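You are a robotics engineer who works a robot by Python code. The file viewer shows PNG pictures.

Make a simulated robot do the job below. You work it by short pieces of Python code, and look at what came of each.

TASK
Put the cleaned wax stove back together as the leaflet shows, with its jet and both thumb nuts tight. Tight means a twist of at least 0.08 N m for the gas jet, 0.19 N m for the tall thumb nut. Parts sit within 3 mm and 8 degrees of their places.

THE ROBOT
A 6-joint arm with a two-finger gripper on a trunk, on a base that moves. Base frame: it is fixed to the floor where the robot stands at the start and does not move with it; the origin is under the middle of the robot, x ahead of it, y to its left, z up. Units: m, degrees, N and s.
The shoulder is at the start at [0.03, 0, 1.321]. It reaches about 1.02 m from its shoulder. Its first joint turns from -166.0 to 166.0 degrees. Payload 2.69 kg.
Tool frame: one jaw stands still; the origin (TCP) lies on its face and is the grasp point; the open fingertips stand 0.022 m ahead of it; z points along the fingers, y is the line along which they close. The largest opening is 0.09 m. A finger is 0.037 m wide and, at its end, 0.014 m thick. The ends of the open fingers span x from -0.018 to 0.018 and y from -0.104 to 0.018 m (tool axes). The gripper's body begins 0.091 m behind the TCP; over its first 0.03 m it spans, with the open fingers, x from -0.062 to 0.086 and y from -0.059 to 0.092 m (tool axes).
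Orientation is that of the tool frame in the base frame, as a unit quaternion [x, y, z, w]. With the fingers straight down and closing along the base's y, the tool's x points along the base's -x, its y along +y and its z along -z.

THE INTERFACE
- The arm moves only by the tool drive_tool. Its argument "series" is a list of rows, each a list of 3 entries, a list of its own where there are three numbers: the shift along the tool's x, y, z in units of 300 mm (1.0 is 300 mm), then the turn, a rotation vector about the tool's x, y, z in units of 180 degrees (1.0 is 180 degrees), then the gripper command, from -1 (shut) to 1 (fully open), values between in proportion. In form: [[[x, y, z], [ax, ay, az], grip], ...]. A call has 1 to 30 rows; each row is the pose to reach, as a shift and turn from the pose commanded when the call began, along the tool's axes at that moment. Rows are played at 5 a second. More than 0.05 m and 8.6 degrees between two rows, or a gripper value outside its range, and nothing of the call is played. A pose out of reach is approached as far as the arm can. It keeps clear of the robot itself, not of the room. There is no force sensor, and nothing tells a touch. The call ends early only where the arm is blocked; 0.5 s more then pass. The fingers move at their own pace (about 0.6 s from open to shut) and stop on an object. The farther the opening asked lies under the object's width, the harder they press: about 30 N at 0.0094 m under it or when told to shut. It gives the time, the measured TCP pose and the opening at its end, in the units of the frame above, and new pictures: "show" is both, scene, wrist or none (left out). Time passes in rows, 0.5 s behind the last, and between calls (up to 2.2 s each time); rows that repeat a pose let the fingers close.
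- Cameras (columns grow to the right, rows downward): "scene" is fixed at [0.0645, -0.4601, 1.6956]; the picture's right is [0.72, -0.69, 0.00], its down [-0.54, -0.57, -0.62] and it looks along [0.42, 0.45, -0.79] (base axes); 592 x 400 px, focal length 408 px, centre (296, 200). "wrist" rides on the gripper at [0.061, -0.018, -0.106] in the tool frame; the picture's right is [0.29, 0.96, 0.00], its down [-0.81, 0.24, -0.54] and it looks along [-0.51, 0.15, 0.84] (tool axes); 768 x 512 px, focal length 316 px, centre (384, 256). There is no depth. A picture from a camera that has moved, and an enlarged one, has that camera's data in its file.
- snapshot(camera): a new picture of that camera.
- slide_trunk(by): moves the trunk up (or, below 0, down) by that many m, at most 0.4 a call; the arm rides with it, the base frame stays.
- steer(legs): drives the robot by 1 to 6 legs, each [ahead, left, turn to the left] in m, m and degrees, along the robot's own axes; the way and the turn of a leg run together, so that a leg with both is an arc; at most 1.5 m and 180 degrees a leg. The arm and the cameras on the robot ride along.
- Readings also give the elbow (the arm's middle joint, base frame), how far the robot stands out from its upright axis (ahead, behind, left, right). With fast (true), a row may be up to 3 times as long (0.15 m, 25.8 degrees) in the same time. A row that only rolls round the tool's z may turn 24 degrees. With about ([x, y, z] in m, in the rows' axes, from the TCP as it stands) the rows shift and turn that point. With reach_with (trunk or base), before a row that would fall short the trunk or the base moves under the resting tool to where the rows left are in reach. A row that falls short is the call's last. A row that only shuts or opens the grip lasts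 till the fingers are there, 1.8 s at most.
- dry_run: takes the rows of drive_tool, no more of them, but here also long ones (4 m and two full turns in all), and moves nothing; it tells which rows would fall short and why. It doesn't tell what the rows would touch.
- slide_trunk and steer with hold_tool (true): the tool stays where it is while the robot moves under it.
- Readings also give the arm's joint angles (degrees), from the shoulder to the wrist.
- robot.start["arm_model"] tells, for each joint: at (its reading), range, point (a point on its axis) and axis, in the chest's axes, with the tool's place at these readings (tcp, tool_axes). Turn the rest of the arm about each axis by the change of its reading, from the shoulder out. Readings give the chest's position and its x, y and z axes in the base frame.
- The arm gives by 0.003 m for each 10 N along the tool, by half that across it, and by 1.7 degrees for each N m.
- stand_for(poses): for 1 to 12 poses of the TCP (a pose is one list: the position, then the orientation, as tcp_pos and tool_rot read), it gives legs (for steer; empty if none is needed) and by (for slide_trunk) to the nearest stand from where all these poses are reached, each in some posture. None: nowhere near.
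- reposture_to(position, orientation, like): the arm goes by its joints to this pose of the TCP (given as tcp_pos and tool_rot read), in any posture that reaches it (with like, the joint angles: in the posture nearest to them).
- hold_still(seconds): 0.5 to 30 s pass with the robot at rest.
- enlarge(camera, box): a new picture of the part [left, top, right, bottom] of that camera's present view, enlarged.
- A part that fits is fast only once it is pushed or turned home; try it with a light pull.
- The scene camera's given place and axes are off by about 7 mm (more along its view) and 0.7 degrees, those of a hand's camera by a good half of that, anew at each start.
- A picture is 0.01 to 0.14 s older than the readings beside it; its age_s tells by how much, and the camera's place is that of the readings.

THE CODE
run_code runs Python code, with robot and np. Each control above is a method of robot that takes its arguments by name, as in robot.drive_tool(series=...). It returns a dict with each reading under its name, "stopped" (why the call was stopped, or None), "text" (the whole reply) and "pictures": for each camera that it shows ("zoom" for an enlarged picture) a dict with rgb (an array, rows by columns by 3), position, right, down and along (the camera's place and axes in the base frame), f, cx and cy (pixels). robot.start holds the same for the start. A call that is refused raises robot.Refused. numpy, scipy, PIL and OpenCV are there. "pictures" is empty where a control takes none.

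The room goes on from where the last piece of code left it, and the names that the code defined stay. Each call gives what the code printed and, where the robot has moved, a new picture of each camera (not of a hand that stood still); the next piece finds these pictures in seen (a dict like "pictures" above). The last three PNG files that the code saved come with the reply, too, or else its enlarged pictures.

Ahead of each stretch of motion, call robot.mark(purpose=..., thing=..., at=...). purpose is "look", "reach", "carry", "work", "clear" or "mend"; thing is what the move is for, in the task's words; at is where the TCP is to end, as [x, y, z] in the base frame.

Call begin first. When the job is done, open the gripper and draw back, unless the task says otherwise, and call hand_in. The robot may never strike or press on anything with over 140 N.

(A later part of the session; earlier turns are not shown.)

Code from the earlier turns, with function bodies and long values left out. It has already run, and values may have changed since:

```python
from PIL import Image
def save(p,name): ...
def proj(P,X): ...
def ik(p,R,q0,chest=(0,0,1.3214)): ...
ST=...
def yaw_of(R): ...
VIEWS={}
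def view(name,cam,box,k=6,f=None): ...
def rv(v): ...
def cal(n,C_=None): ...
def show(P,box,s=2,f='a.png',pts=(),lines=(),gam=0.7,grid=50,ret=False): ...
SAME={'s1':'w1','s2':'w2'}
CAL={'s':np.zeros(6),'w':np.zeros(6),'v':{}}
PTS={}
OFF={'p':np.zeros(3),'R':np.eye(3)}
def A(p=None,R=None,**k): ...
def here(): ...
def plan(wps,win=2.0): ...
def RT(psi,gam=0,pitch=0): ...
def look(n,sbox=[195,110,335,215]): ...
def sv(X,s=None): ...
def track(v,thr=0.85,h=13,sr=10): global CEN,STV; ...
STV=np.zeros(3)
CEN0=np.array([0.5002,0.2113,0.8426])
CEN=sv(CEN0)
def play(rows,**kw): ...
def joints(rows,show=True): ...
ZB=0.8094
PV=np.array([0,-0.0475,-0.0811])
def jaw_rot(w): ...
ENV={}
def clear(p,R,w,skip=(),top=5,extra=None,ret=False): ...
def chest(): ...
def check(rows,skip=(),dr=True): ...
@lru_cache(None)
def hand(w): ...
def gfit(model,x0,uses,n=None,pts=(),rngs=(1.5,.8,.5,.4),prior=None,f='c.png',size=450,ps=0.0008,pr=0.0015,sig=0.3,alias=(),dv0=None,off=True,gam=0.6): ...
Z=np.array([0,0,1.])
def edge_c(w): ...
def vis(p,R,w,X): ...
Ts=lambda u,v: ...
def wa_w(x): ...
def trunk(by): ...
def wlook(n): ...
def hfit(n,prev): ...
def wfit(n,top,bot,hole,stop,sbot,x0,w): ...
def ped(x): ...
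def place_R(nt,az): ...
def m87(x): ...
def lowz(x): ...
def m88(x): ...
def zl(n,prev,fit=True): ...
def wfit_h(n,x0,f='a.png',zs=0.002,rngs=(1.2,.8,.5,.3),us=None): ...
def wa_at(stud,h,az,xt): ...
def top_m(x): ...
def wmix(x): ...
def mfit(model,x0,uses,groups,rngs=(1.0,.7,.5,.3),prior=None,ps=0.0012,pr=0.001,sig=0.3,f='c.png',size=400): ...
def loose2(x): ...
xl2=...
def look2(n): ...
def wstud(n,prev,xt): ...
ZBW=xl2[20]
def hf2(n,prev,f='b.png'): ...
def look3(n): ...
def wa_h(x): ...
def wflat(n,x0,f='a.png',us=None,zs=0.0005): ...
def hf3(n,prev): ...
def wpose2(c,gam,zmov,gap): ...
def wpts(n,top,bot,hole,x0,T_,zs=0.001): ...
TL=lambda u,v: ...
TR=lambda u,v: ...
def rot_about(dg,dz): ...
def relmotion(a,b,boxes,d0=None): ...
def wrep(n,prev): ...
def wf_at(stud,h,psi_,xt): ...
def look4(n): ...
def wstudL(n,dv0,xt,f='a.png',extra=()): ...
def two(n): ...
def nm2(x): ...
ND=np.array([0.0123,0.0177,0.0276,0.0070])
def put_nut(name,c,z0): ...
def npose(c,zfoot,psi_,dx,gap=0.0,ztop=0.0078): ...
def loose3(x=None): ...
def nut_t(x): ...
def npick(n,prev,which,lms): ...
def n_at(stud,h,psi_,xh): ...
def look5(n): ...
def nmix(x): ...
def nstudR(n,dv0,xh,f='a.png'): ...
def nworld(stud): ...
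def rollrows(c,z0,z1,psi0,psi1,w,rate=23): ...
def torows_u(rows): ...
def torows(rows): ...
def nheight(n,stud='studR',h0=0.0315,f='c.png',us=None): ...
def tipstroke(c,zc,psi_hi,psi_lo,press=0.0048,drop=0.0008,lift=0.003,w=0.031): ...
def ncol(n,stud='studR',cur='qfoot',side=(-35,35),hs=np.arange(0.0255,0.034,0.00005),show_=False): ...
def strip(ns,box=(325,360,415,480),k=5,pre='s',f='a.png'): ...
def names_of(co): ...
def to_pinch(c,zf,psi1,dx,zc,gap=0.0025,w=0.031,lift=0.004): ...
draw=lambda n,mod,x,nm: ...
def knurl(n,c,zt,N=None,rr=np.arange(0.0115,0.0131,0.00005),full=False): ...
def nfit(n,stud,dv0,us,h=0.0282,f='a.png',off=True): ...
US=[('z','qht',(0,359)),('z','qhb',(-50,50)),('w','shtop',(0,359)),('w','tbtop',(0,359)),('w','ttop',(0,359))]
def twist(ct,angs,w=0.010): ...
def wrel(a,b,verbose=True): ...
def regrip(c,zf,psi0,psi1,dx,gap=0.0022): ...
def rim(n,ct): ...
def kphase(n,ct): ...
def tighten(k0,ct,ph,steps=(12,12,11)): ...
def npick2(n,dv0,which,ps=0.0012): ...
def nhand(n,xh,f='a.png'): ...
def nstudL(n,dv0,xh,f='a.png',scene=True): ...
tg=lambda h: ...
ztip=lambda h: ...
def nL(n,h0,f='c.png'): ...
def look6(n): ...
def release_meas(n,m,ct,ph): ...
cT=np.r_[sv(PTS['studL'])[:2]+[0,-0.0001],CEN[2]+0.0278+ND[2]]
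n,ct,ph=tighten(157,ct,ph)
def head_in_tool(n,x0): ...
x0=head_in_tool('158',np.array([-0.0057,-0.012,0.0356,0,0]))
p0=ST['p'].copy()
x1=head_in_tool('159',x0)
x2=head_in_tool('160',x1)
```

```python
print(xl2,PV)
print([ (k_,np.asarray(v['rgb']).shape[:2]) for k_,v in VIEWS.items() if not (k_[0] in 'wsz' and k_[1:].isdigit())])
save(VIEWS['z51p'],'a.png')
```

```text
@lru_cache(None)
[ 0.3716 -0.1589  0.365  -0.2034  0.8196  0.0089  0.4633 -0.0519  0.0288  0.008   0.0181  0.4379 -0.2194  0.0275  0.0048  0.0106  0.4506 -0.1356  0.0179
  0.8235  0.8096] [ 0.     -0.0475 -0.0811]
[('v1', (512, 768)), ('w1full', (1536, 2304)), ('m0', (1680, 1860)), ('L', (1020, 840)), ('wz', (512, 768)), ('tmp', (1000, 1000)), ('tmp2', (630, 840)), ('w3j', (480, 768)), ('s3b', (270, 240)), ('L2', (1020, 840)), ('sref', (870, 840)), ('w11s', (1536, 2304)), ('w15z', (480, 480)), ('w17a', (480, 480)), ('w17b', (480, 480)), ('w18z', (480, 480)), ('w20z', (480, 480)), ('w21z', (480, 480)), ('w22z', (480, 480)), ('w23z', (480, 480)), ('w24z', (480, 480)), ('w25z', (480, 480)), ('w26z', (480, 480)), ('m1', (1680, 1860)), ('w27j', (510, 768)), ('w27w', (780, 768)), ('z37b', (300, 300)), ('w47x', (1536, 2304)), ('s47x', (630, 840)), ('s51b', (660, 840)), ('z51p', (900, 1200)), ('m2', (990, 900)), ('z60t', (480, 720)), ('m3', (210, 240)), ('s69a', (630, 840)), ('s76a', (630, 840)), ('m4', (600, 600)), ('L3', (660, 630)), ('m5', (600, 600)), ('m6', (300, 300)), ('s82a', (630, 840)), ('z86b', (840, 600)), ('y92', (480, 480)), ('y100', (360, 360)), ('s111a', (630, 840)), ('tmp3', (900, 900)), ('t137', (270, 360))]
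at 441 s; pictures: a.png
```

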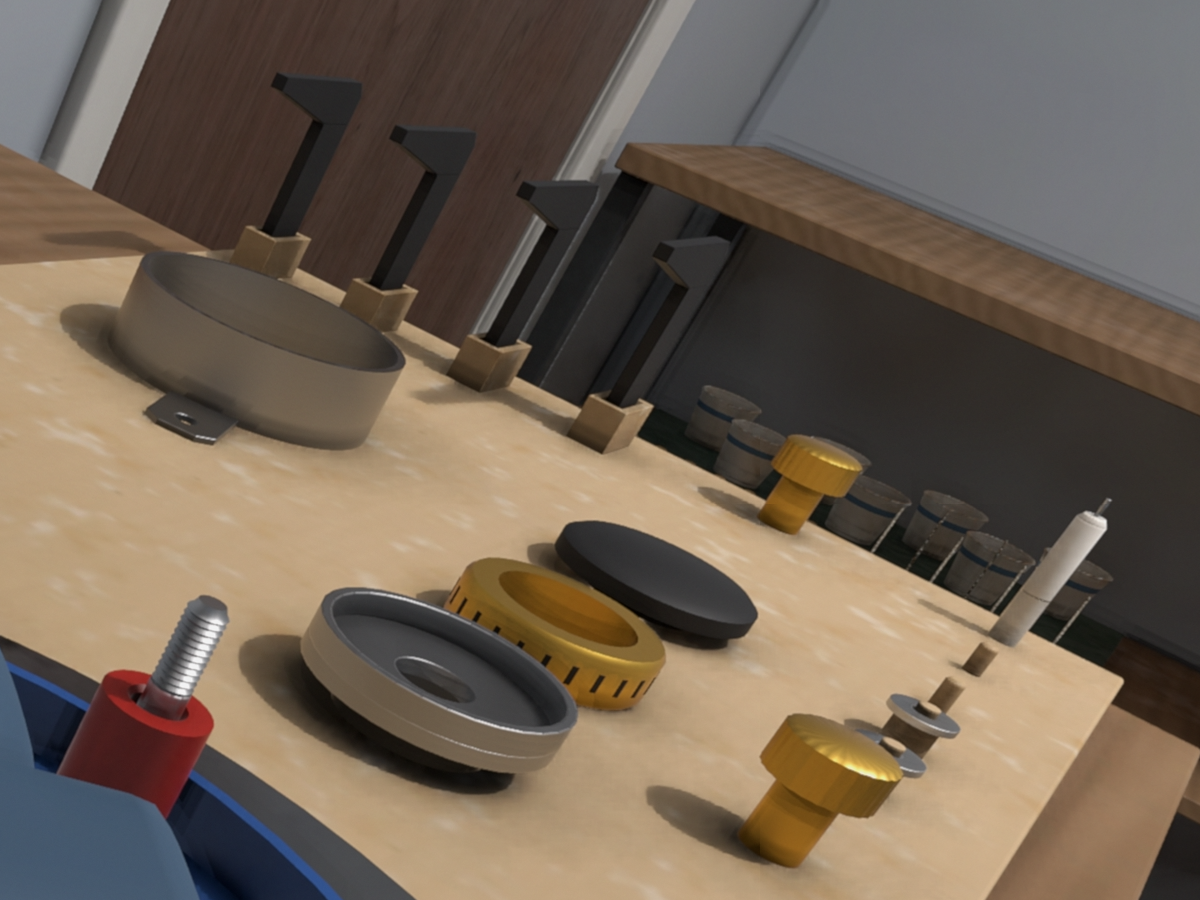

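```python
im=np.asarray(VIEWS['z51p']['rgb']).astype(float)/255
Image.fromarray((np.clip(im[520:830,260:780],0,1)**0.5*255).astype(np.uint8)).resize((1560,930),Image.BICUBIC).save('a.png')
view('L4','scene',[255,5,380,165],6,'b.png')
view('z160b','wrist',[640,200,768,380],6,'c.png')
```

```text
at 441 s; pictures: a.png, b.png, c.png
```

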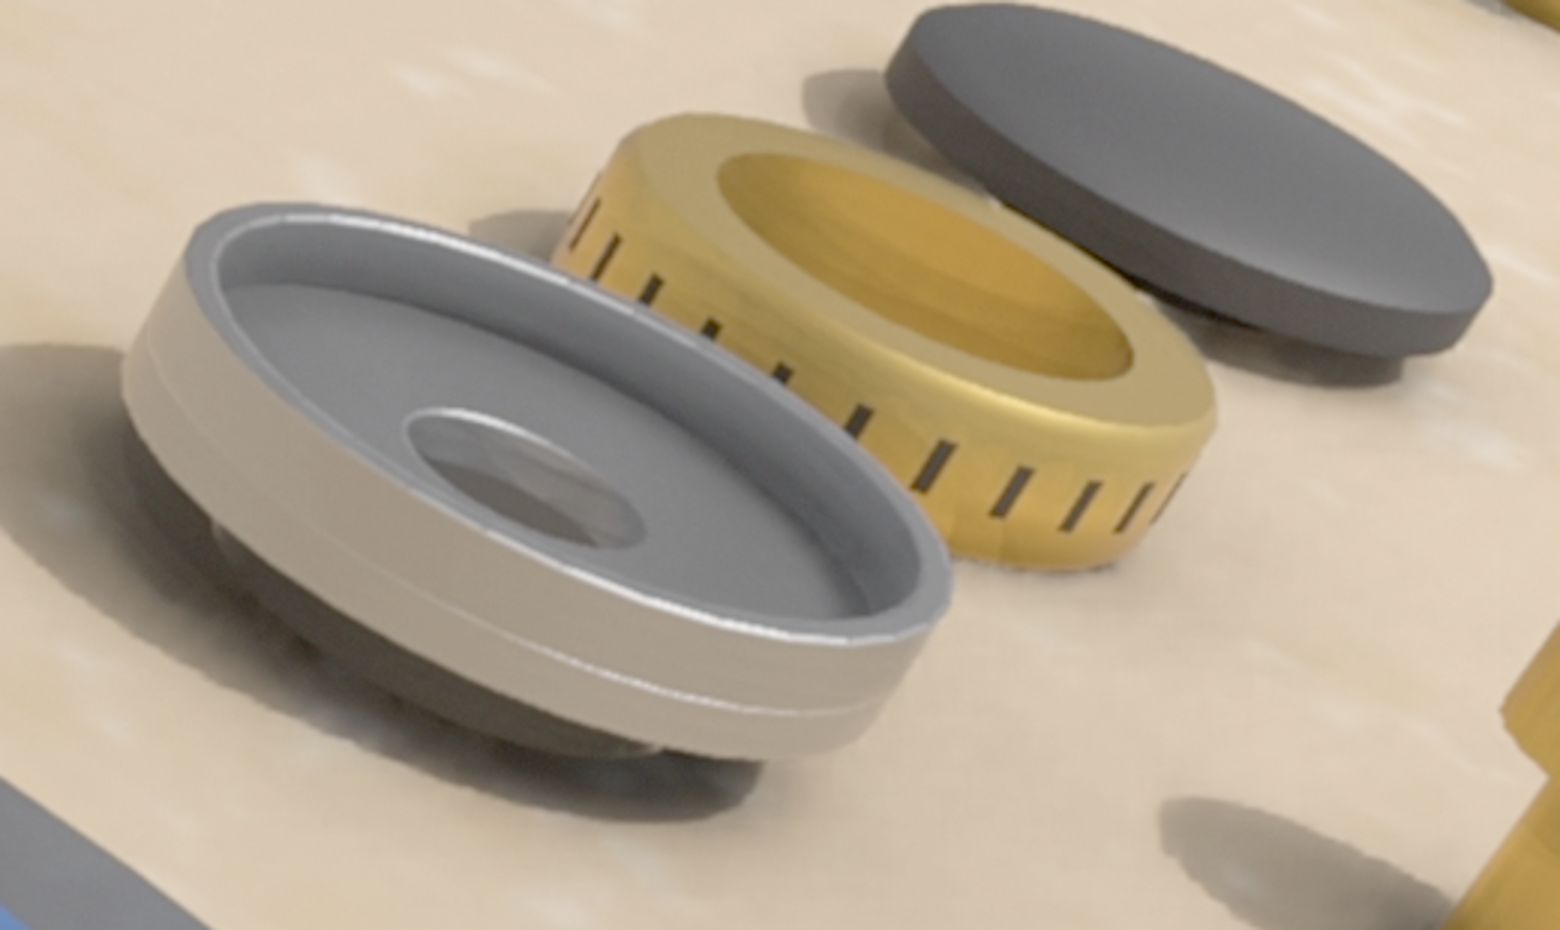

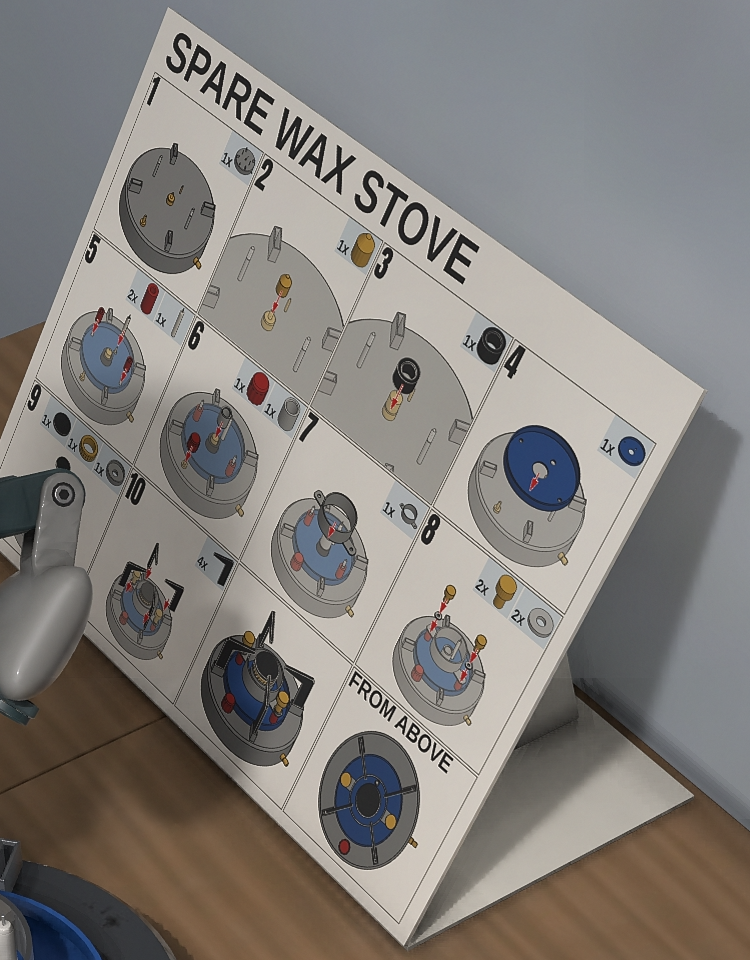

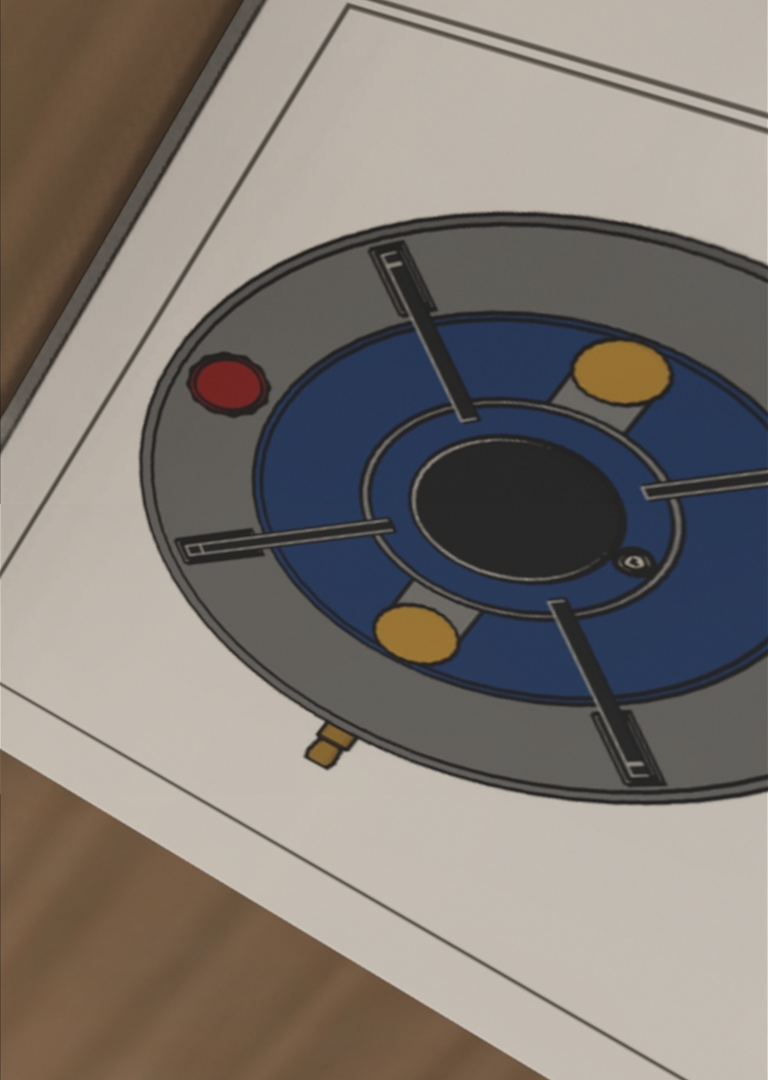

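```python
BR=0.0288; BC=np.array(xl2[6:8]); BTOP=ZB+0.0181
def rimpose(c,r,ztop,psi,edge_dn,tip_dn,gap=0.0,dx=0.0,gam=None):
    """pad touches the top corner tip_dn from its end; the jaw edge's centre lies edge_dn under the top"""
    g=np.radians(10.) if gam is None else np.radians(gam)
    for i in range(20):
        w=(2*r+0.0074)*np.cos(g)-edge_dn*np.sin(g)-0.0074; ez=edge_c(w)[2]
        zp=ez+(2*r+0.0074)*np.sin(g)-edge_dn*np.cos(g)      # tool z of the corner on the pad
        if gam is None: g+=(0.024-tip_dn-zp)/(2*r+0.0074)*0.7
    R=RT(psi,np.degrees(g)); pad=np.r_[c[:2],ztop]+RT(psi)[:,1]*(r+gap)
    return pad-R@np.array([dx,0,zp]),R,np.degrees(g),w,zp
for tip in (0.003,0.005,0.007):
    p,R,g,w,zp=rimpose(CEN,BR,CEN[2]+0.0615,-101,0.002,tip); print(tip,'gam %.1f w %.4f zp %.4f'%(g,w,zp),edge_c(w),end=' '); clear(p,R,w,top=4)
print(edge_c(0.0154),jaw_rot(0.056),edge_c(0.056),edge_c(0.066))
S,Lb=hand(0.056)
for l in dict.fromkeys(Lb):
    if l in ('tip','edge','bump','mpad'): print(l,(S[Lb==l]*1e3).round(1).tolist()[:8])
F=S[Lb=='fixed']; print((F[F[:,2]+F[:,3]>0.018]*1e3).round(1).tolist())
g=np.array([[x,y,CEN[2]+0.044] for x in np.arange(0.44,0.55,0.0005) for y in np.arange(0.14,0.24,0.0005)]); d=ENV['ign'](g); q_=g[d.argmin()]; print('igniter',(q_-CEN)*1e3,np.linalg.norm((q_-CEN)[:2]),d.min())
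```

```text
0.003 gam 10.2 w 0.0562 zp 0.0210 [ 0.     -0.0656  0.0114] ring/edge 2.0  ignel/fixed 8.8  ign/fixed 14.3  tube/edge 26.4
0.005 gam 8.5 w 0.0566 zp 0.0190 [ 0.     -0.066   0.0114] ring/edge 2.0  ignel/fixed 6.7  ign/fixed 12.2  tube/edge 26.5
0.007 gam 6.8 w 0.0569 zp 0.0170 [ 0.     -0.0663  0.0113] ring/edge 2.0  ignel/fixed 4.5  ign/fixed 10.2  tube/fixed 26.5
[ 0.     -0.0236  0.0101] 0.44694330101378177 [ 0.     -0.0654  0.0115] [ 0.     -0.0757  0.0088]
tip [[-12.4, -67.8, 8.2, 9.4], [-8.3, -67.8, 8.2, 9.4], [-4.1, -67.8, 8.2, 9.4], [0.0, -67.8, 8.2, 9.4], [4.1, -67.8, 8.2, 9.4], [8.3, -67.8, 8.2, 9.4], [12.4, -67.8, 8.2, 9.4]]
bump [[-9.4, -77.7, 3.2, 6.2], [-4.7, -77.7, 3.2, 6.2], [0.0, -77.7, 3.2, 6.2], [4.7, -77.7, 3.2, 6.2], [9.4, -77.7, 3.2, 6.2]]
mpad [[-11.0, -59.1, 5.5, 2.0], [-11.0, -58.3, 0.5, 2.0], [-11.0, -57.4, -4.4, 2.0], [-11.0, -56.6, -9.4, 2.0], [-11.0, -55.8, -14.4, 2.0], [-11.0, -55.0, -19.3, 2.0], [-11.0, -54.2, -24.3, 2.0], [-5.5, -59.1, 5.5, 2.0]]
edge [[-8.0, -65.4, 11.5, 7.4], [-4.0, -65.4, 11.5, 7.4], [0.0, -65.4, 11.5, 7.4], [4.0, -65.4, 11.5, 7.4], [8.0, -65.4, 11.5, 7.4]]
[[-15.5, 1.5, 20.5, 2.0], [-15.5, 4.0, 20.5, 2.0], [-15.5, 6.0, 20.5, 2.0], [-15.5, 1.5, 17.0, 2.0], [-15.5, 6.5, 17.0, 2.0], [-15.5, 11.0, 17.0, 2.0], [-11.6, 1.5, 20.5, 2.0], [-11.6, 4.0, 20.5, 2.0], [-11.6, 6.0, 20.5, 2.0], [-11.6, 1.5, 17.0, 2.0], [-11.6, 6.5, 17.0, 2.0], [-11.6, 11.0, 17.0, 2.0], [-7.8, 1.5, 20.5, 2.0], [-7.8, 4.0, 20.5, 2.0], [-7.8, 6.0, 20.5, 2.0], [-7.8, 1.5, 17.0, 2.0], [-7.8, 6.5, 17.0, 2.0], [-7.8, 11.0, 17.0, 2.0], [-3.9, 1.5, 20.5, 2.0], [-3.9, 4.0, 20.5, 2.0], [-3.9, 6.0, 20.5, 2.0], [-3.9, 1.5, 17.0, 2.0], [-3.9, 6.5, 17.0, 2.0], [-3.9, 11.0, 17.0, 2.0], [0.0, 1.5, 20.5, 2.0], [0.0, 4.0, 20.5, 2.0], [0.0, 6.0, 20.5, 2.0],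 [0.0, 1.5, 17.0, 2.0], [0.0, 6.5, 17.0, 2.0], [0.0, 11.0, 17.0, 2.0], [3.9, 1.5, 20.5, 2.0], [3.9, 4.0, 20.5, 2.0], [3.9, 6.0, 20.5, 2.0], [3.9, 1.5, 17.0, 2.0], [3.9, 6.5, 17.0, 2.0], [3.9, 11.0, 17.0, 2.0], [7.8, 1.5, 20.5, 2.0], [7.8, 4.0, 20.5, 2.0], [7.8, 6.0, 20.5, 2.0], [7.8, 1.5, 17.0, 2.0], [7.8, 6.5, 17.0, 2.0], [7.8, 11.0, 17.0, 2.0], [11.6, 1.5, 20.5, 2.0], [11.6, 4.0, 20.5, 2.0], [11.6, 6.0, 20.5, 2.0], [11.6, 1.5, 17.0, 2.0], [11.6, 6.5, 17.0, 2.0], [11.6, 11.0, 17.0, 2.0], [15.5, 1.5, 20.5, 2.0], [15.5, 4.0, 20.5, 2.0], [15.5, 6.0, 20.5, 2.0], [15.5, 1.5, 17.0, 2.0], [15.5, 6.5, 17.0, 2.0], [15.5, 11.0, 17.0, 2.0]]
igniter [31.5983 -7.3778 44.    ] 0.032448188318369056 -0.0020000000000000018
at 441 s; pictures: none, as the robot has not moved
```

```python
g=np.array([[x,y,CEN[2]+0.035] for x in np.arange(0.50,0.55,0.0002) for y in np.arange(0.16,0.21,0.0002)]); d=ENV['ign'](g); q_=g[d.argmin()]; print('igniter',(q_-CEN)*1e3,np.linalg.norm((q_-CEN)[:2]),d.min())
IG=q_.copy()
ims=[]
for v in ('w124','w126','w127'):
    nfit(v[1:],'studR',CAL['v']['w124'],US,off=False,f=None) if False else None
    Q=cal(v); sN=VIEWS[v].get('stv',STV); th=np.linspace(0,2*np.pi,200)
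    c0=sv(CEN0,sN); ls=[np.array([proj(Q,c0+[r*np.cos(t),r*np.sin(t),h]) for t in th]) for r,h in ((0.0288,0.044),(0.0129,0.036),(0.0409,0.0502))]
    u=proj(Q,c0+[0.018,-0.004,0.044]); ims.append(show(Q,[u[0]-230,u[1]-230,u[0]+230,u[1]+230],1.3,lines=ls,grid=0,ret=True))
o=Image.new('RGB',(1800,600)); [o.paste(im,(i*600,0)) for i,im in enumerate(ims)]; o.save('a.png')
```

```text
igniter [33.9983 -7.3778 35.    ] 0.03478960836511696 -0.004302715965001086
at 441 s; pictures: a.png
```

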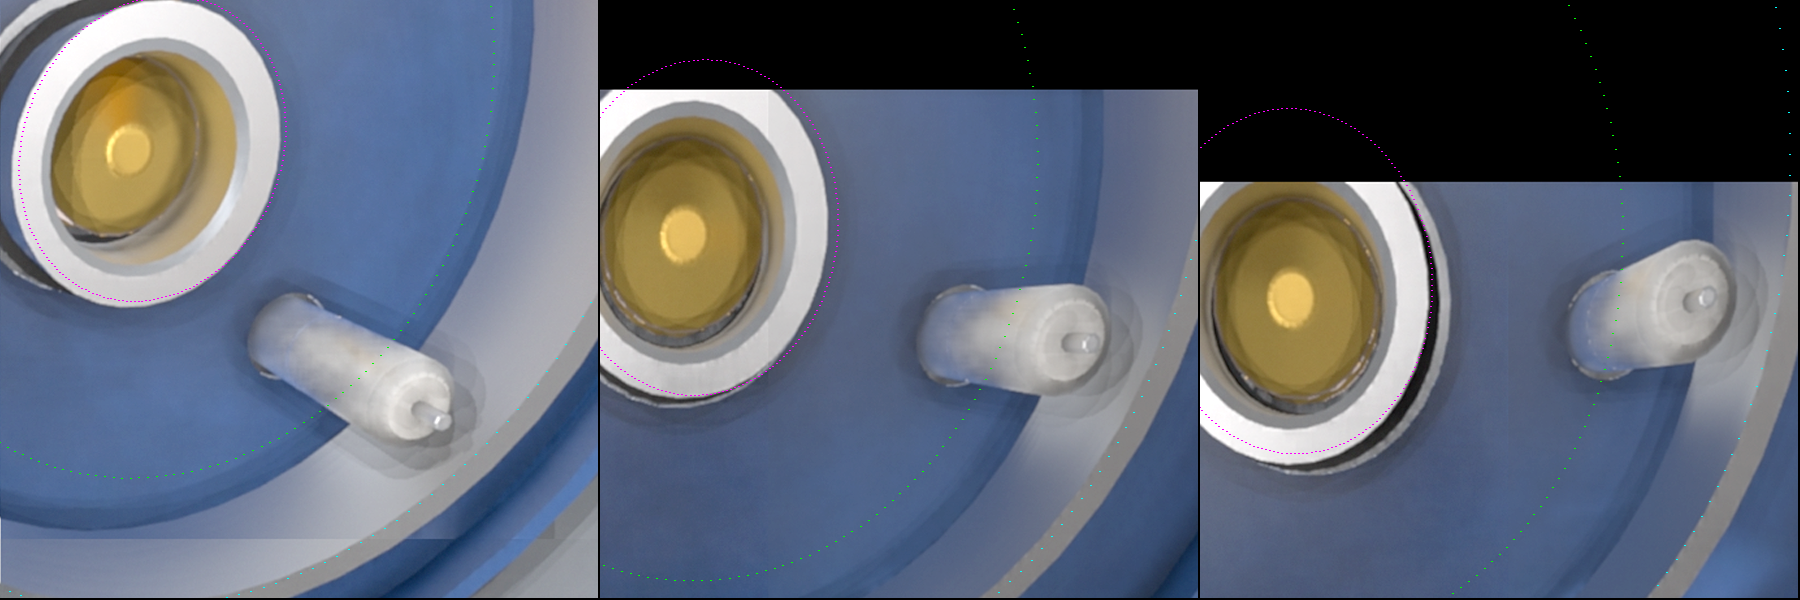

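```python
robot.mark(purpose='clear',thing='second thumb nut',at=[0.518,0.25,0.955])
R_=ST['R']; rows=[(p0-[0,0,0.004],R_,0.010),(p0,R_,0.010),(p0,R_,0.031),(p0,R_,0.031),(p0+R_[:,1]*0.0025+[0,0,0.002],R_,0.031)]
keep=dict(ST); ST['p'],ST['R'],ST['w']=rows[-1]; pu=ST['p']+[0,0,0.052]
OFF['p']=np.array([0.0003,-0.0007,0.0009]); OFF['R']=rv(np.radians([0,-0.1,0.1]))
PSB=-101; pg,Rg,gB,wB,zpB=rimpose(BC,BR,BTOP,PSB,0.002,0.005,gap=0.004); ph_=pg+[0,0,0.011]
rows2=plan([dict(p=pu,v=0.022),A([0.497,0.18,0.96],RT(-110,2),w=0.066),A([0.492,0.03,0.945],Rg),A(ph_+[0,0,0.035],Rg),A(ph_,Rg,v=0.018)],win=1.4); ST.update(keep)
check(rows+rows2,skip=('studL','studR')); print(pg)
F=np.array([r_[0]+OFF['p'] for r_ in rows2]); print(((F-CEN)*1e3).round(0).tolist())
```

```text
19 rows; q min [-27.  30.   0. 102.  -8.   6. 100.] max [  7.  44.   0. 126.   0.  38. 140.] end [  7.  42.   0. 124.  -8.   6. 102.] max step [5. 3. 0. 6. 2. 4. 6.] err 0.0
path: nutL/tip -12.9 @0.6  tabs/fixed 4.9 @0.2  ring/tip 7.6 @0.2  spL/fixed 8.9 @0.2  bowl/fixed 9.1 @19.0  trayw/fixed 19.0 @0.2  board/edge 20.5 @19.0
every row is in reach
[ 0.4927 -0.0576  0.8463]
[[30.0, 62.0, 73.0], [30.0, 62.0, 92.0], [29.0, 59.0, 111.0], [20.0, 33.0, 118.0], [9.0, -7.0, 117.0], [5.0, -48.0, 114.0], [4.0, -89.0, 109.0], [3.0, -130.0, 105.0], [2.0, -169.0, 95.0], [2.0, -205.0, 75.0], [2.0, -236.0, 54.0], [2.0, -247.0, 36.0], [2.0, -247.0, 21.0], [2.0, -247.0, 15.0]]
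at 441 s; pictures: scene, wrist
```

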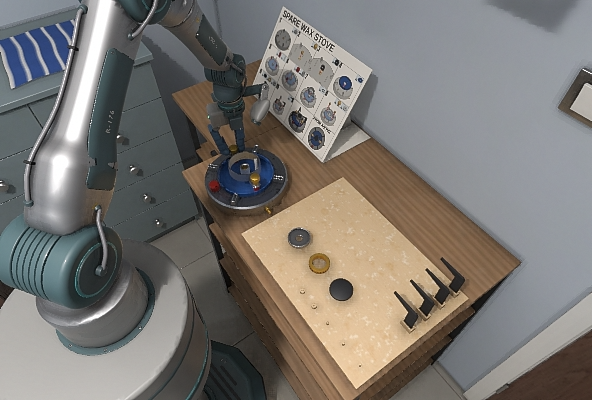

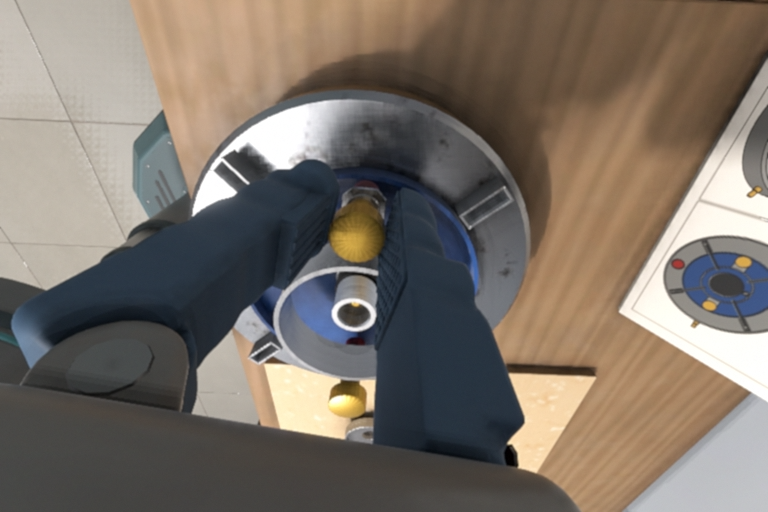

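```python
KC=np.array(xl2[16:18]); KTOP=0.8235; KR=0.026; PC=np.array(xl2[11:13]); PTOP=ZB+0.0106; PR=0.0275
ch=chest()
for ps in (-101,-125,-135,-145):
    out=[]
    for c_,r_,zt_ in ((BC,BR,BTOP),(KC,KR,KTOP),(PC,PR,PTOP),(CEN,BR,CEN[2]+0.0615)):
        p,R,g,w,zp=rimpose(c_,r_,zt_,ps,0.002,0.006); a=A(p,R); q,e=ik(a['p'],a['R'],np.array([7,42,0,124,-20,10,140.]),ch); out.append(q[4:].round(0).tolist())
    print(ps,'%.1f'%g,out,end=' '); clear(p,R,0.064,top=3)
    print('   ',vis(p,R,w,[CEN+[0.0288*np.cos(t),0.0288*np.sin(t),0.0615] for t in np.radians([-153,-123,-93,27,57,87])]))
```

```text
-101 7.7 [[-8.0, 6.0, 102.0], [7.0, 6.0, 77.0], [14.0, 9.0, 59.0], [-11.0, 23.0, 134.0]] ring/edge 2.7  ignel/fixed 5.6  ign/fixed 11.2
    ['tip 9', 'tip 24', 'fixed 27', 'fixed 6', 'fixed 20', 'mpad 12']
-125 7.7 [[-30.0, 8.0, 149.0], [-21.0, 7.0, 129.0], [-8.0, 8.0, 105.0], [-15.0, 26.0, 162.0]] ring/edge 2.7  ignel/fixed 5.3  ign/fixed 11.2
    ['tip 21', 'fixed 30', 'fixed 15', 'fixed 9', 'box 16', 'mpad 15']
-135 7.7 [[-34.0, 9.0, 162.0], [-28.0, 8.0, 146.0], [-16.0, 9.0, 123.0], [-16.0, 27.0, 172.0]] ring/edge 2.7  ignel/fixed 5.7  ign/fixed 11.2
    ['tip 26', 'fixed 25', 'fixed 10', 'fixed 5', 'box 14', 'mpad 13']
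-145 7.7 [[-34.0, 10.0, 172.0], [-32.0, 9.0, 160.0], [-22.0, 10.0, 139.0], [-9.0, 29.0, 172.0]] ring/edge 2.7  ignel/fixed 9.3  ign/fixed 12.2
    ['tip 31', 'fixed 20', 'fixed 6', 'fixed 1', 'fixed 14', 'tip 9']
at 441 s; pictures: none, as the robot has not moved
```

```python
keep=dict(ST); ST['p'],ST['R'],ST['w']=rows[-1]
PSB=-115; pg,Rg,gB,wB,zpB=rimpose(BC,BR,BTOP,PSB,0.002,0.006,gap=0.004); ph_=pg+[0,0,0.011]
rows2=plan([dict(p=pu,v=0.022),A([0.497,0.18,0.96],RT(-114,2),w=0.066),A([0.492,0.03,0.94],Rg),A(ph_+[0,0,0.035],Rg),A(ph_,Rg,v=0.018)],win=1.4); ST.update(keep)
joints(rows+rows2); print(robot.dry_run(series=torows(rows+rows2))['text'])
play(rows+rows2[:2]); robot.mark(purpose='reach',thing='bowl',at=[float(v) for v in pg]); play(rows2[2:])
def look7(n,sbox=[195,110,335,215]): look(n,sbox); view('z'+n,'wrist',[235,140,400,280],6); SAME['z'+n]='w'+n
look7('161',[260,195,360,275]); save(VIEWS['z161'],'a.png'); save(VIEWS['s161'],'b.png')
```

```text
19 rows; q min [-27.  31.   0. 102. -19.   8. 122.] max [  7.  44.   0. 125.   0.  38. 140.] end [  7.  42.   0. 123. -19.   8. 127.] max step [5. 3. 0. 6. 3. 4. 4.] err 0.0
every row is in reach
t 442.7 tcp [0.52   0.2512 0.9351] yaw -113.1 open 0.0311 | meas-cmd mm [ 0.3 -1.   1.4] deg [-0.18 -0.29  0.05] q [-27.3, 40.7, 0.0, 103.4, -0.1, 35.7, 140.5] 
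t 446.3 tcp [ 0.4902 -0.0663  0.8571] yaw -115.1 open 0.0662 | meas-cmd mm [-0.3 -2.2  1.7] deg [ 0.14 -0.03 -0.03] q [7.0, 42.1, 0.0, 123.5, -18.5, 7.5, 126.4]
at 446 s; pictures: scene, wrist, a.png, b.png
```

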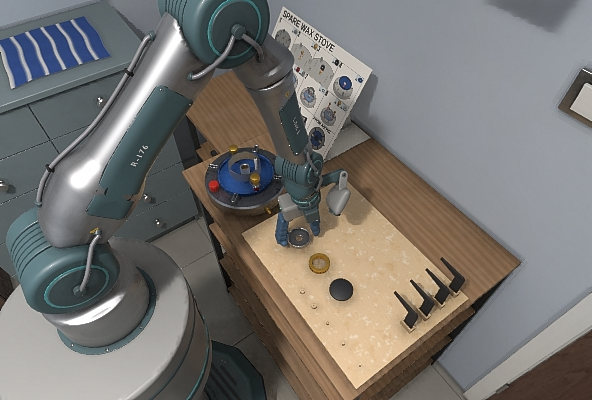

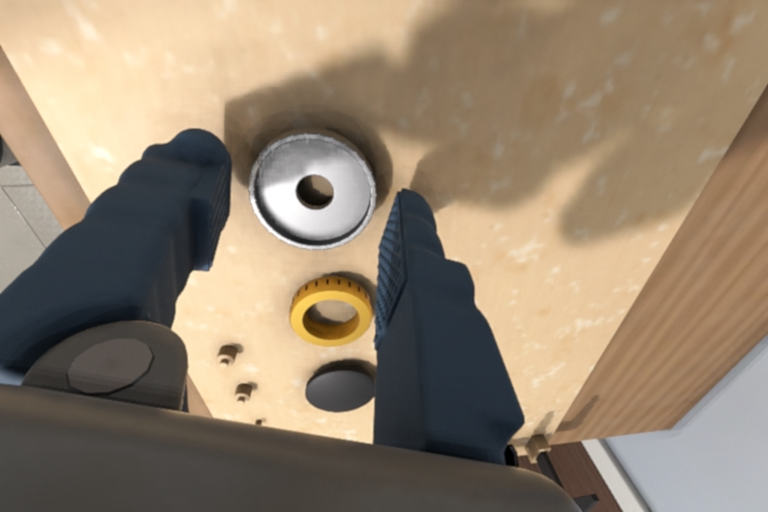

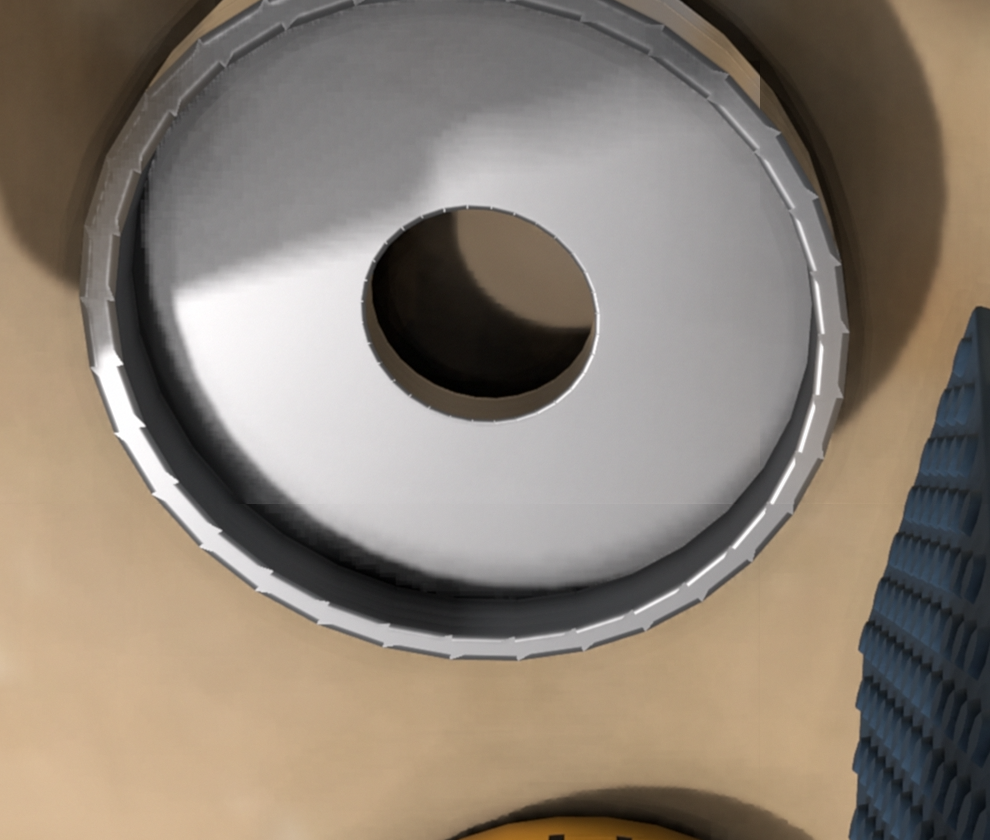

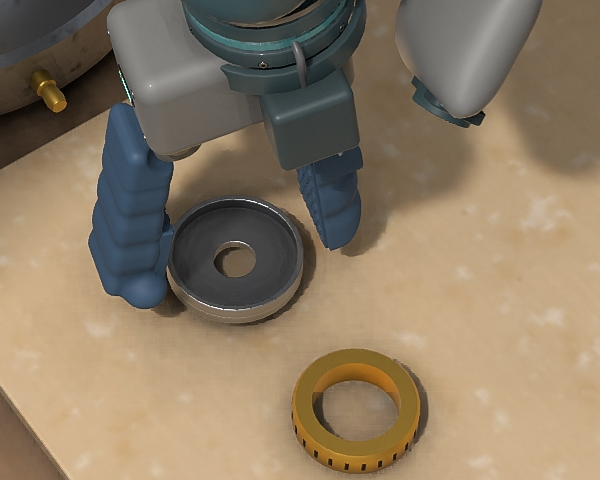

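```python
def look7(n,sbox=[195,110,335,215],box=[235,115,400,280]): look(n,sbox); view('z'+n,'wrist',box,6); SAME['z'+n]='w'+n
view('z161','wrist',[235,115,400,420],6); SAME['z161']='w161'; view('s161b','scene',[270,210,370,310],6)
def bowl_m(c,a,d,pre='b'):
    """c: centre of the rim's top plane. d: R, Rin, side depth, floor depth, hole r"""
    R_,Ri,hs,hf,rh=d[:5]; c=np.array(c)
    return {pre+'t':(c,R_,a),pre+'ti':(c-a*0.0005,Ri,a),pre+'b':(c-a*hs,R_,a),pre+'f':(c-a*hf,Ri,a),pre+'h':(c-a*hf,rh,a),pre+'hb':(c-a*hs,rh,a)}
def crown_m(c,a,d,pre='k'):
    """c: centre of the top plane. d: R, top R, bore r, height, chamfer height"""
    R_,Rt,ri,h,hc=d[:5]; c=np.array(c)
    return {pre+'t':(c,Rt,a),pre+'ti':(c,ri,a),pre+'bi':(c-a*h,ri,a),pre+'sh':(c-a*hc,R_,a),pre+'s':(None,c-a*h*0.85,c-a*hc,R_)}
def m3(x):
    m=bowl_m(x[:3],Z,x[3:8]); m.update(crown_m(x[8:11],Z,[x[11],x[12],x[13],x[10]-ZBW,0.0015])); return m
x0=np.r_[BC,BTOP,0.0288,0.0263,0.0101,0.006,0.0088,KC,KTOP,0.026,0.0245,0.0179]
z='z161'; s='s161b'
us=[(z,'bt',(100,260)),(z,'bti',(100,260)),(z,'bb',(-40,40)),(z,'bh',(0,360)),(z,'bhb',(130,230)),(z,'kti',(0,360)),(z,'kbi',(150,210)),(z,'ksh',(110,250)),
    (s,'bt',(100,230)),(s,'bb',(-50,70)),(s,'bh',(0,360)),(s,'kti',(0,360)),(s,'kbi',(150,210)),(s,'ksh',(110,250))]
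x3=gfit(m3,x0,us,'161',dv0=[0.0008,0.001,0,0,0,0],alias=[z],rngs=(1.6,1.2,.8,.5,.4),f='a.png',size=900,ps=0.0015,pr=0.002,prior=lambda x:(x-x0)/0.002)
print((x3-x0).round(5)*1e3)
```

```text
fit [ 0.4632 -0.0519  0.8272  0.0286  0.0271  0.0101  0.0053  0.0091  0.4506 -0.1357  0.8235  0.0257  0.0245  0.0179] res 0.039 dv [0.58 0.65 0.68] [ 0.03 -0.01 -0.02]
OFF [ 1.18 -0.74  1.8 ] [ 0.13 -0.05 -0.1 ]
[-0.06  0.01 -0.3  -0.19  0.78 -0.02 -0.7   0.34  0.01 -0.12  0.01 -0.35  0.   -0.03]
at 446 s; pictures: a.png
```

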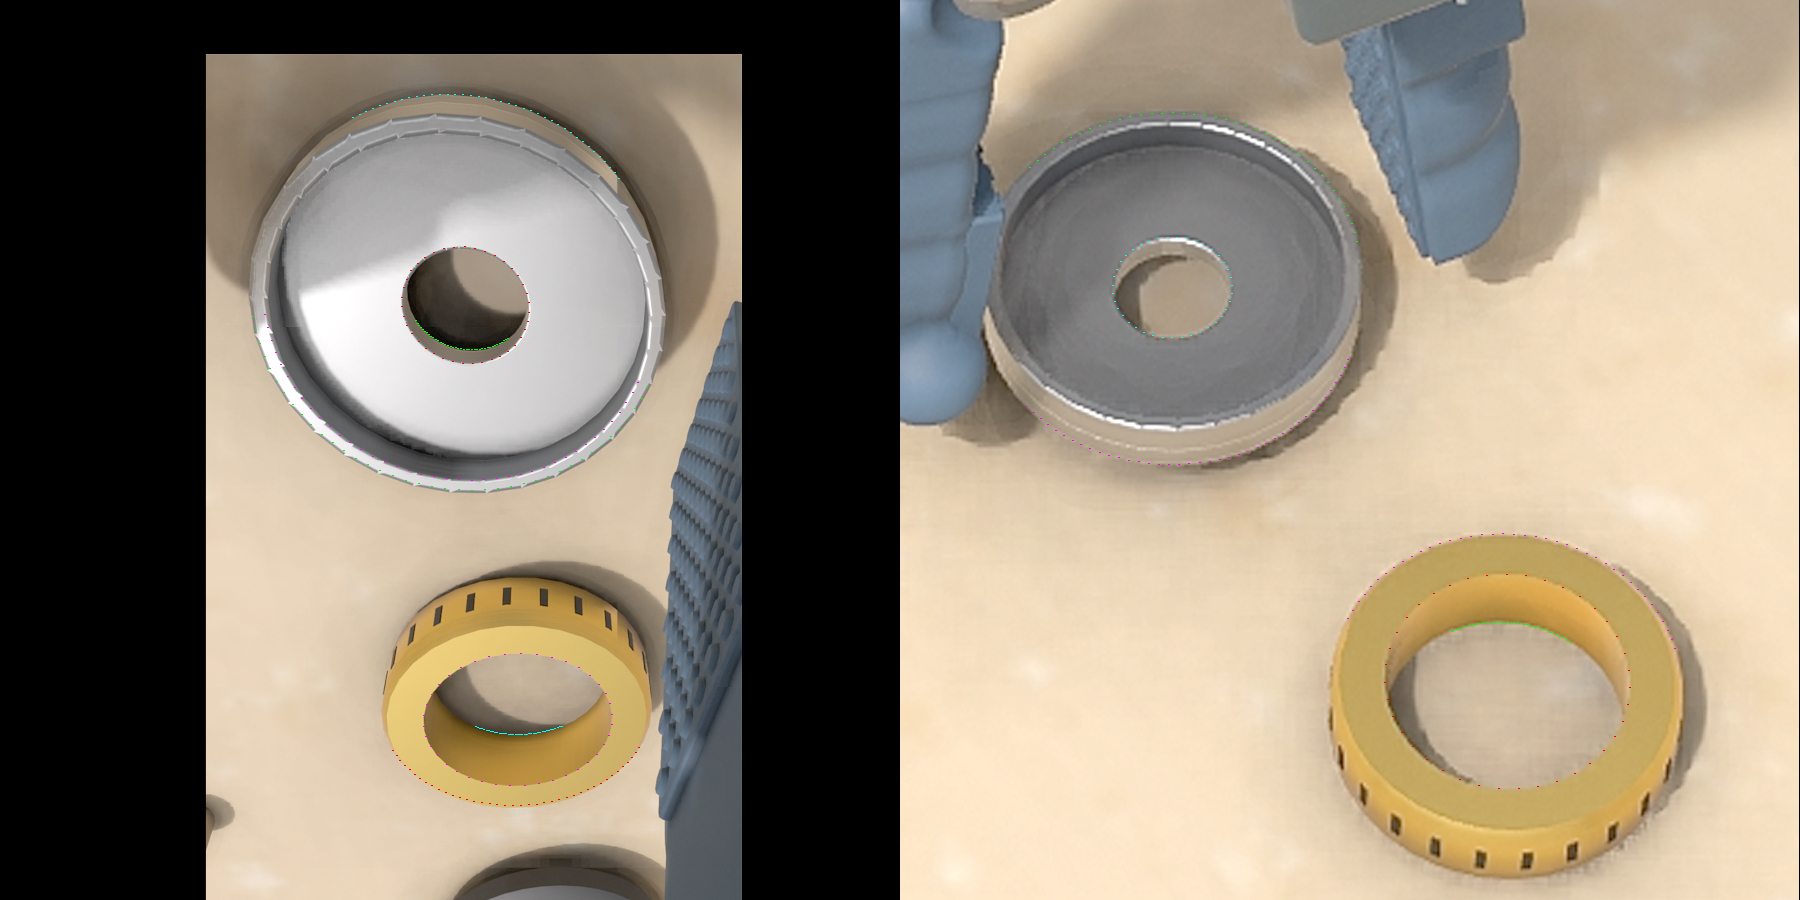

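```python
BC=x3[:2].copy(); BTOP=x3[2]; BD=x3[3:8].copy(); BR=BD[0]; KC=x3[8:10].copy(); KTOP=x3[10]; KD=np.r_[x3[11:14],KTOP-ZBW,0.0015]; KR=KD[0]
th=np.linspace(0,2*np.pi,90); ims=[]
for v,hh in (('z161',140),('s161b',30)):
    Q=cal(v); u=proj(Q,np.r_[BC,BTOP-0.0053]); ls=[np.array([proj(Q,np.r_[BC+r*np.array([np.cos(t),np.sin(t)]),ZBW]) for t in th]) for r in (0.0129,0.015)]
    ims.append(show(Q,[u[0]-hh,u[1]-hh,u[0]+hh,u[1]+hh],300/hh,lines=ls,grid=0,ret=True,gam=0.35))
Q=cal('z51p'); u=proj(Q,np.r_[BC,ZBW+0.005]); ls=[np.array([proj(Q,np.r_[BC+r*np.array([np.cos(t),np.sin(t)]),ZBW]) for t in th]) for r in (0.016,0.018)]
ims.append(show(Q,[u[0]-150,u[1]-150,u[0]+150,u[1]+150],2,lines=ls,grid=0,ret=True,gam=0.4))
o=Image.new('RGB',(1800,600)); [o.paste(im,(i*600,0)) for i,im in enumerate(ims)]; o.save('a.png')
```

```text
at 446 s; pictures: a.png
```

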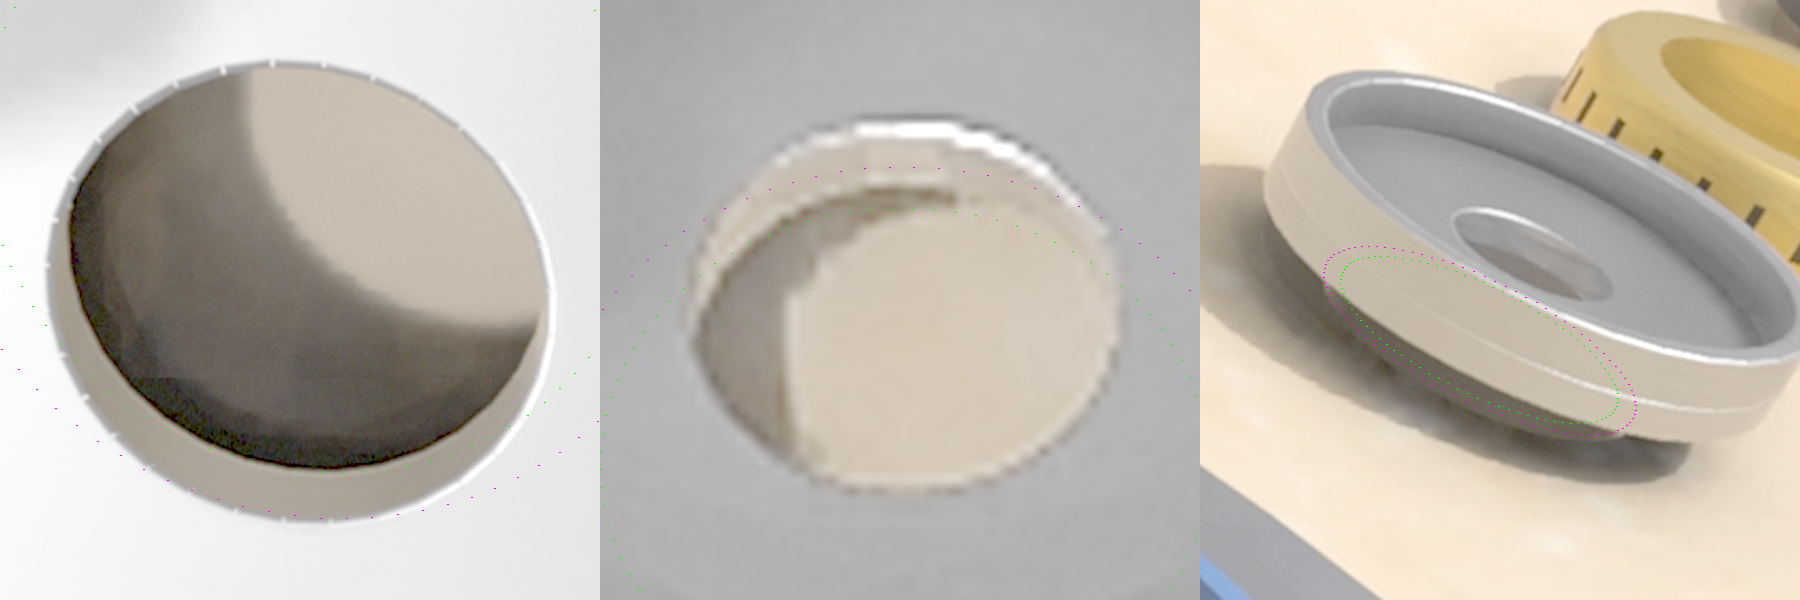

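```python
pg,Rg,gB,wB,zpB=rimpose(BC,BR,BTOP,PSB,0.0022,0.006,gap=0.0015); print(gB,wB,zpB)
play(plan([A(pg,Rg,v=0.007)],win=0.8)); look7('162',[270,210,370,310],[235,115,400,420])
def m3f(x): return m3(x3)
def bpick(n,prev,f='a.png'):
    z='z'+n; us=[(z,'bt',(110,250)),(z,'bti',(110,250)),(z,'bb',(-40,40)),(z,'bh',(0,360)),(z,'kti',(0,360)),(z,'ksh',(130,230))]
    mod=lambda x:m3(np.r_[x[:2],x3[2:]])
    x=gfit(mod,BC,us,n,dv0=CAL['v']['w'+prev],alias=[z],rngs=(1.6,1.2,.8,.5,.4),f=f,size=800,ps=0.0015,pr=0.002)
    p,R=cal('w'+n)['tool']; c=np.r_[x,BTOP]; yy=RT(yaw_of(R))[:,1]; e=p+R@edge_c(wB)
    print('rim centre in tool',(R.T@(c-p)*1e3).round(2),'pad gap %.2f'%(-(R.T@(c+yy*BR-p))[1]*1e3),'edge under top %.2f'%((BTOP-e[2])*1e3)); return c,p,R
c,p,R=bpick('162','161')
```

```text
7.803146574430608 0.05632488282797625 0.018000000000074692
t 447.2 tcp [ 0.487  -0.0651  0.8444] yaw -114.6 open 0.0662 | meas-cmd mm [-0.1 -2.2  1.2] deg [ 0.01 -0.02  0.27] q [6.8, 43.6, 0.0, 124.0, -28.2, 5.4, 135.8] 
fit [ 0.4632 -0.0517] res 0.063 dv [0.83 0.39 1.09] [ 0.1  -0.02  0.  ]
OFF [ 0.84 -0.56  2.06] [ 0.08 -0.03  0.29]
rim centre in tool [  0.34 -29.61  14.21] pad gap 1.26 edge under top 2.12
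at 447 s; pictures: scene, wrist, a.png
```

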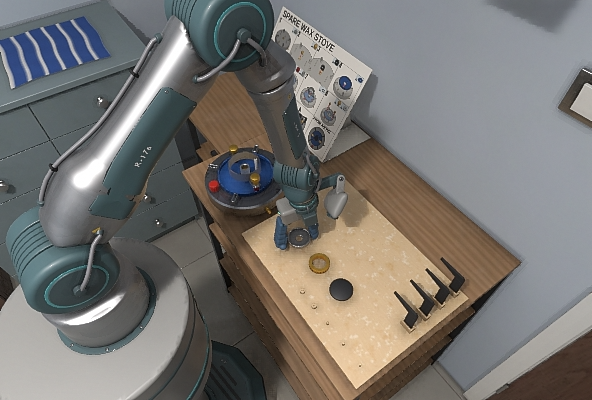

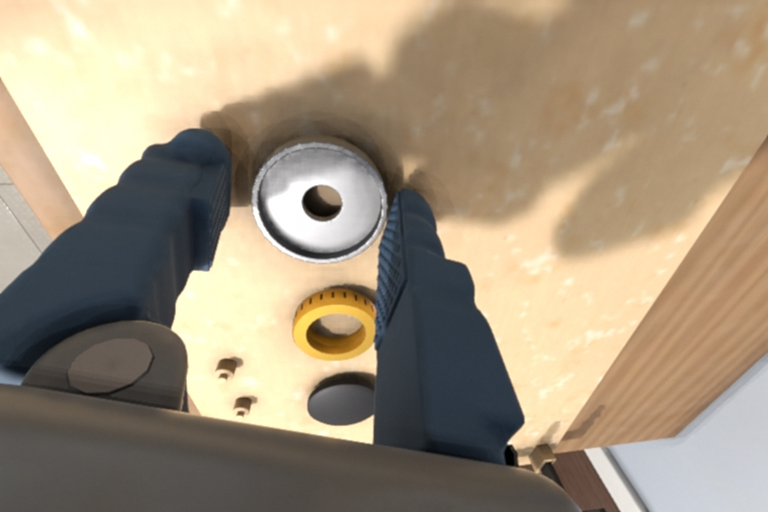

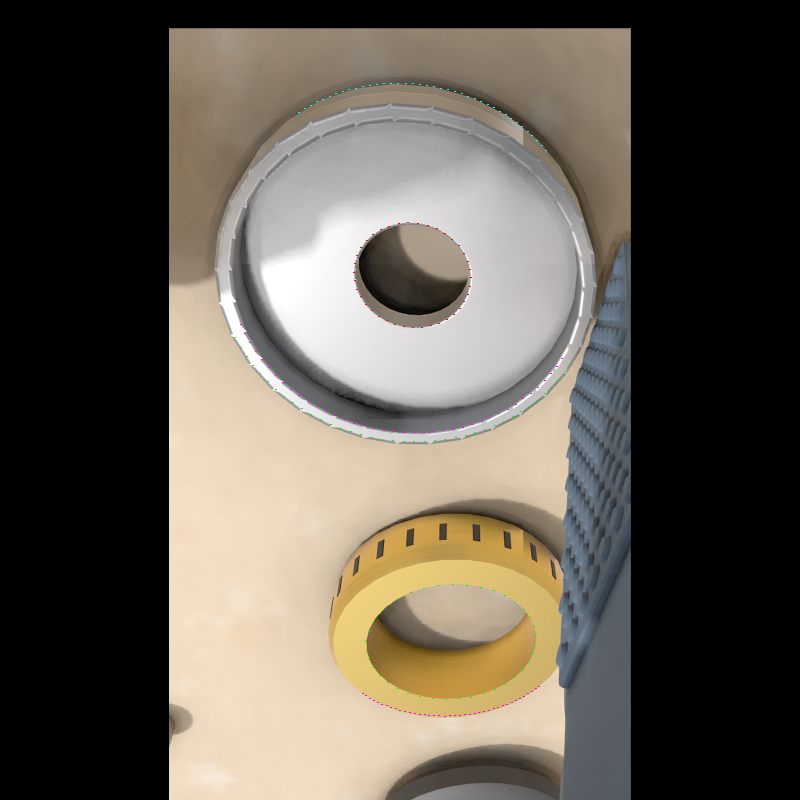

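```python
p_=ST['p']-RT(PSB)[:,1]*0.0013
play([(p_,ST['R'],w_) for w_ in (0.066,0.0595,0.0555,0.0515,0.0515)]); look7('163',[270,210,370,310],[235,115,400,420])
def bowl_t(x): return bowl_m(x[:3],rv([x[3],x[4],0])@np.array([0,0,-1.]),BD)
def tilt_of(a): return np.array([np.arcsin(a[1]),np.arctan2(-a[0],-a[2])])
def bhand(n,xb,f='a.png',scene=False):
    z='t:z'+n; us=[(z,'bt',(110,250)),(z,'bti',(110,250)),(z,'bti',(-60,60)),(z,'bb',(-40,40)),(z,'bh',(0,360)),(z,'bhb',(130,230))]
    return gfit(bowl_t,xb,us,None,rngs=(1.6,1.2,.8,.5,.4),f=f,size=800,prior=lambda x:(x[3:]-xb[3:])/0.05)
xb0=np.r_[R.T@(c-p),tilt_of(R.T@Z)]; print(xb0,bowl_t(xb0)['bt'][2],R.T@Z)
xb162=bhand('162',xb0,None); xb=bhand('163',xb162+[0,0.0013,0,0,0])
```

```text
t 449.0 tcp [ 0.4869 -0.0644  0.8442] yaw -114.5 open 0.0565 | meas-cmd mm [ 0.9 -2.1  1. ] deg [-0.02  0.23  0.32] q [6.8, 43.6, 0.0, 124.0, -26.5, 5.6, 134.1] 
[ 0.0003 -0.0296  0.0142  0.1361  0.0009] [-0.0009  0.1356 -0.9908] [-0.0009  0.1356 -0.9908]
fit [ 0.0003 -0.0291  0.0135  0.1581  0.0329] res 0.076
fit [ 0.0002 -0.0278  0.0131  0.1512  0.0373] res 0.079
at 449 s; pictures: scene, wrist, a.png
```

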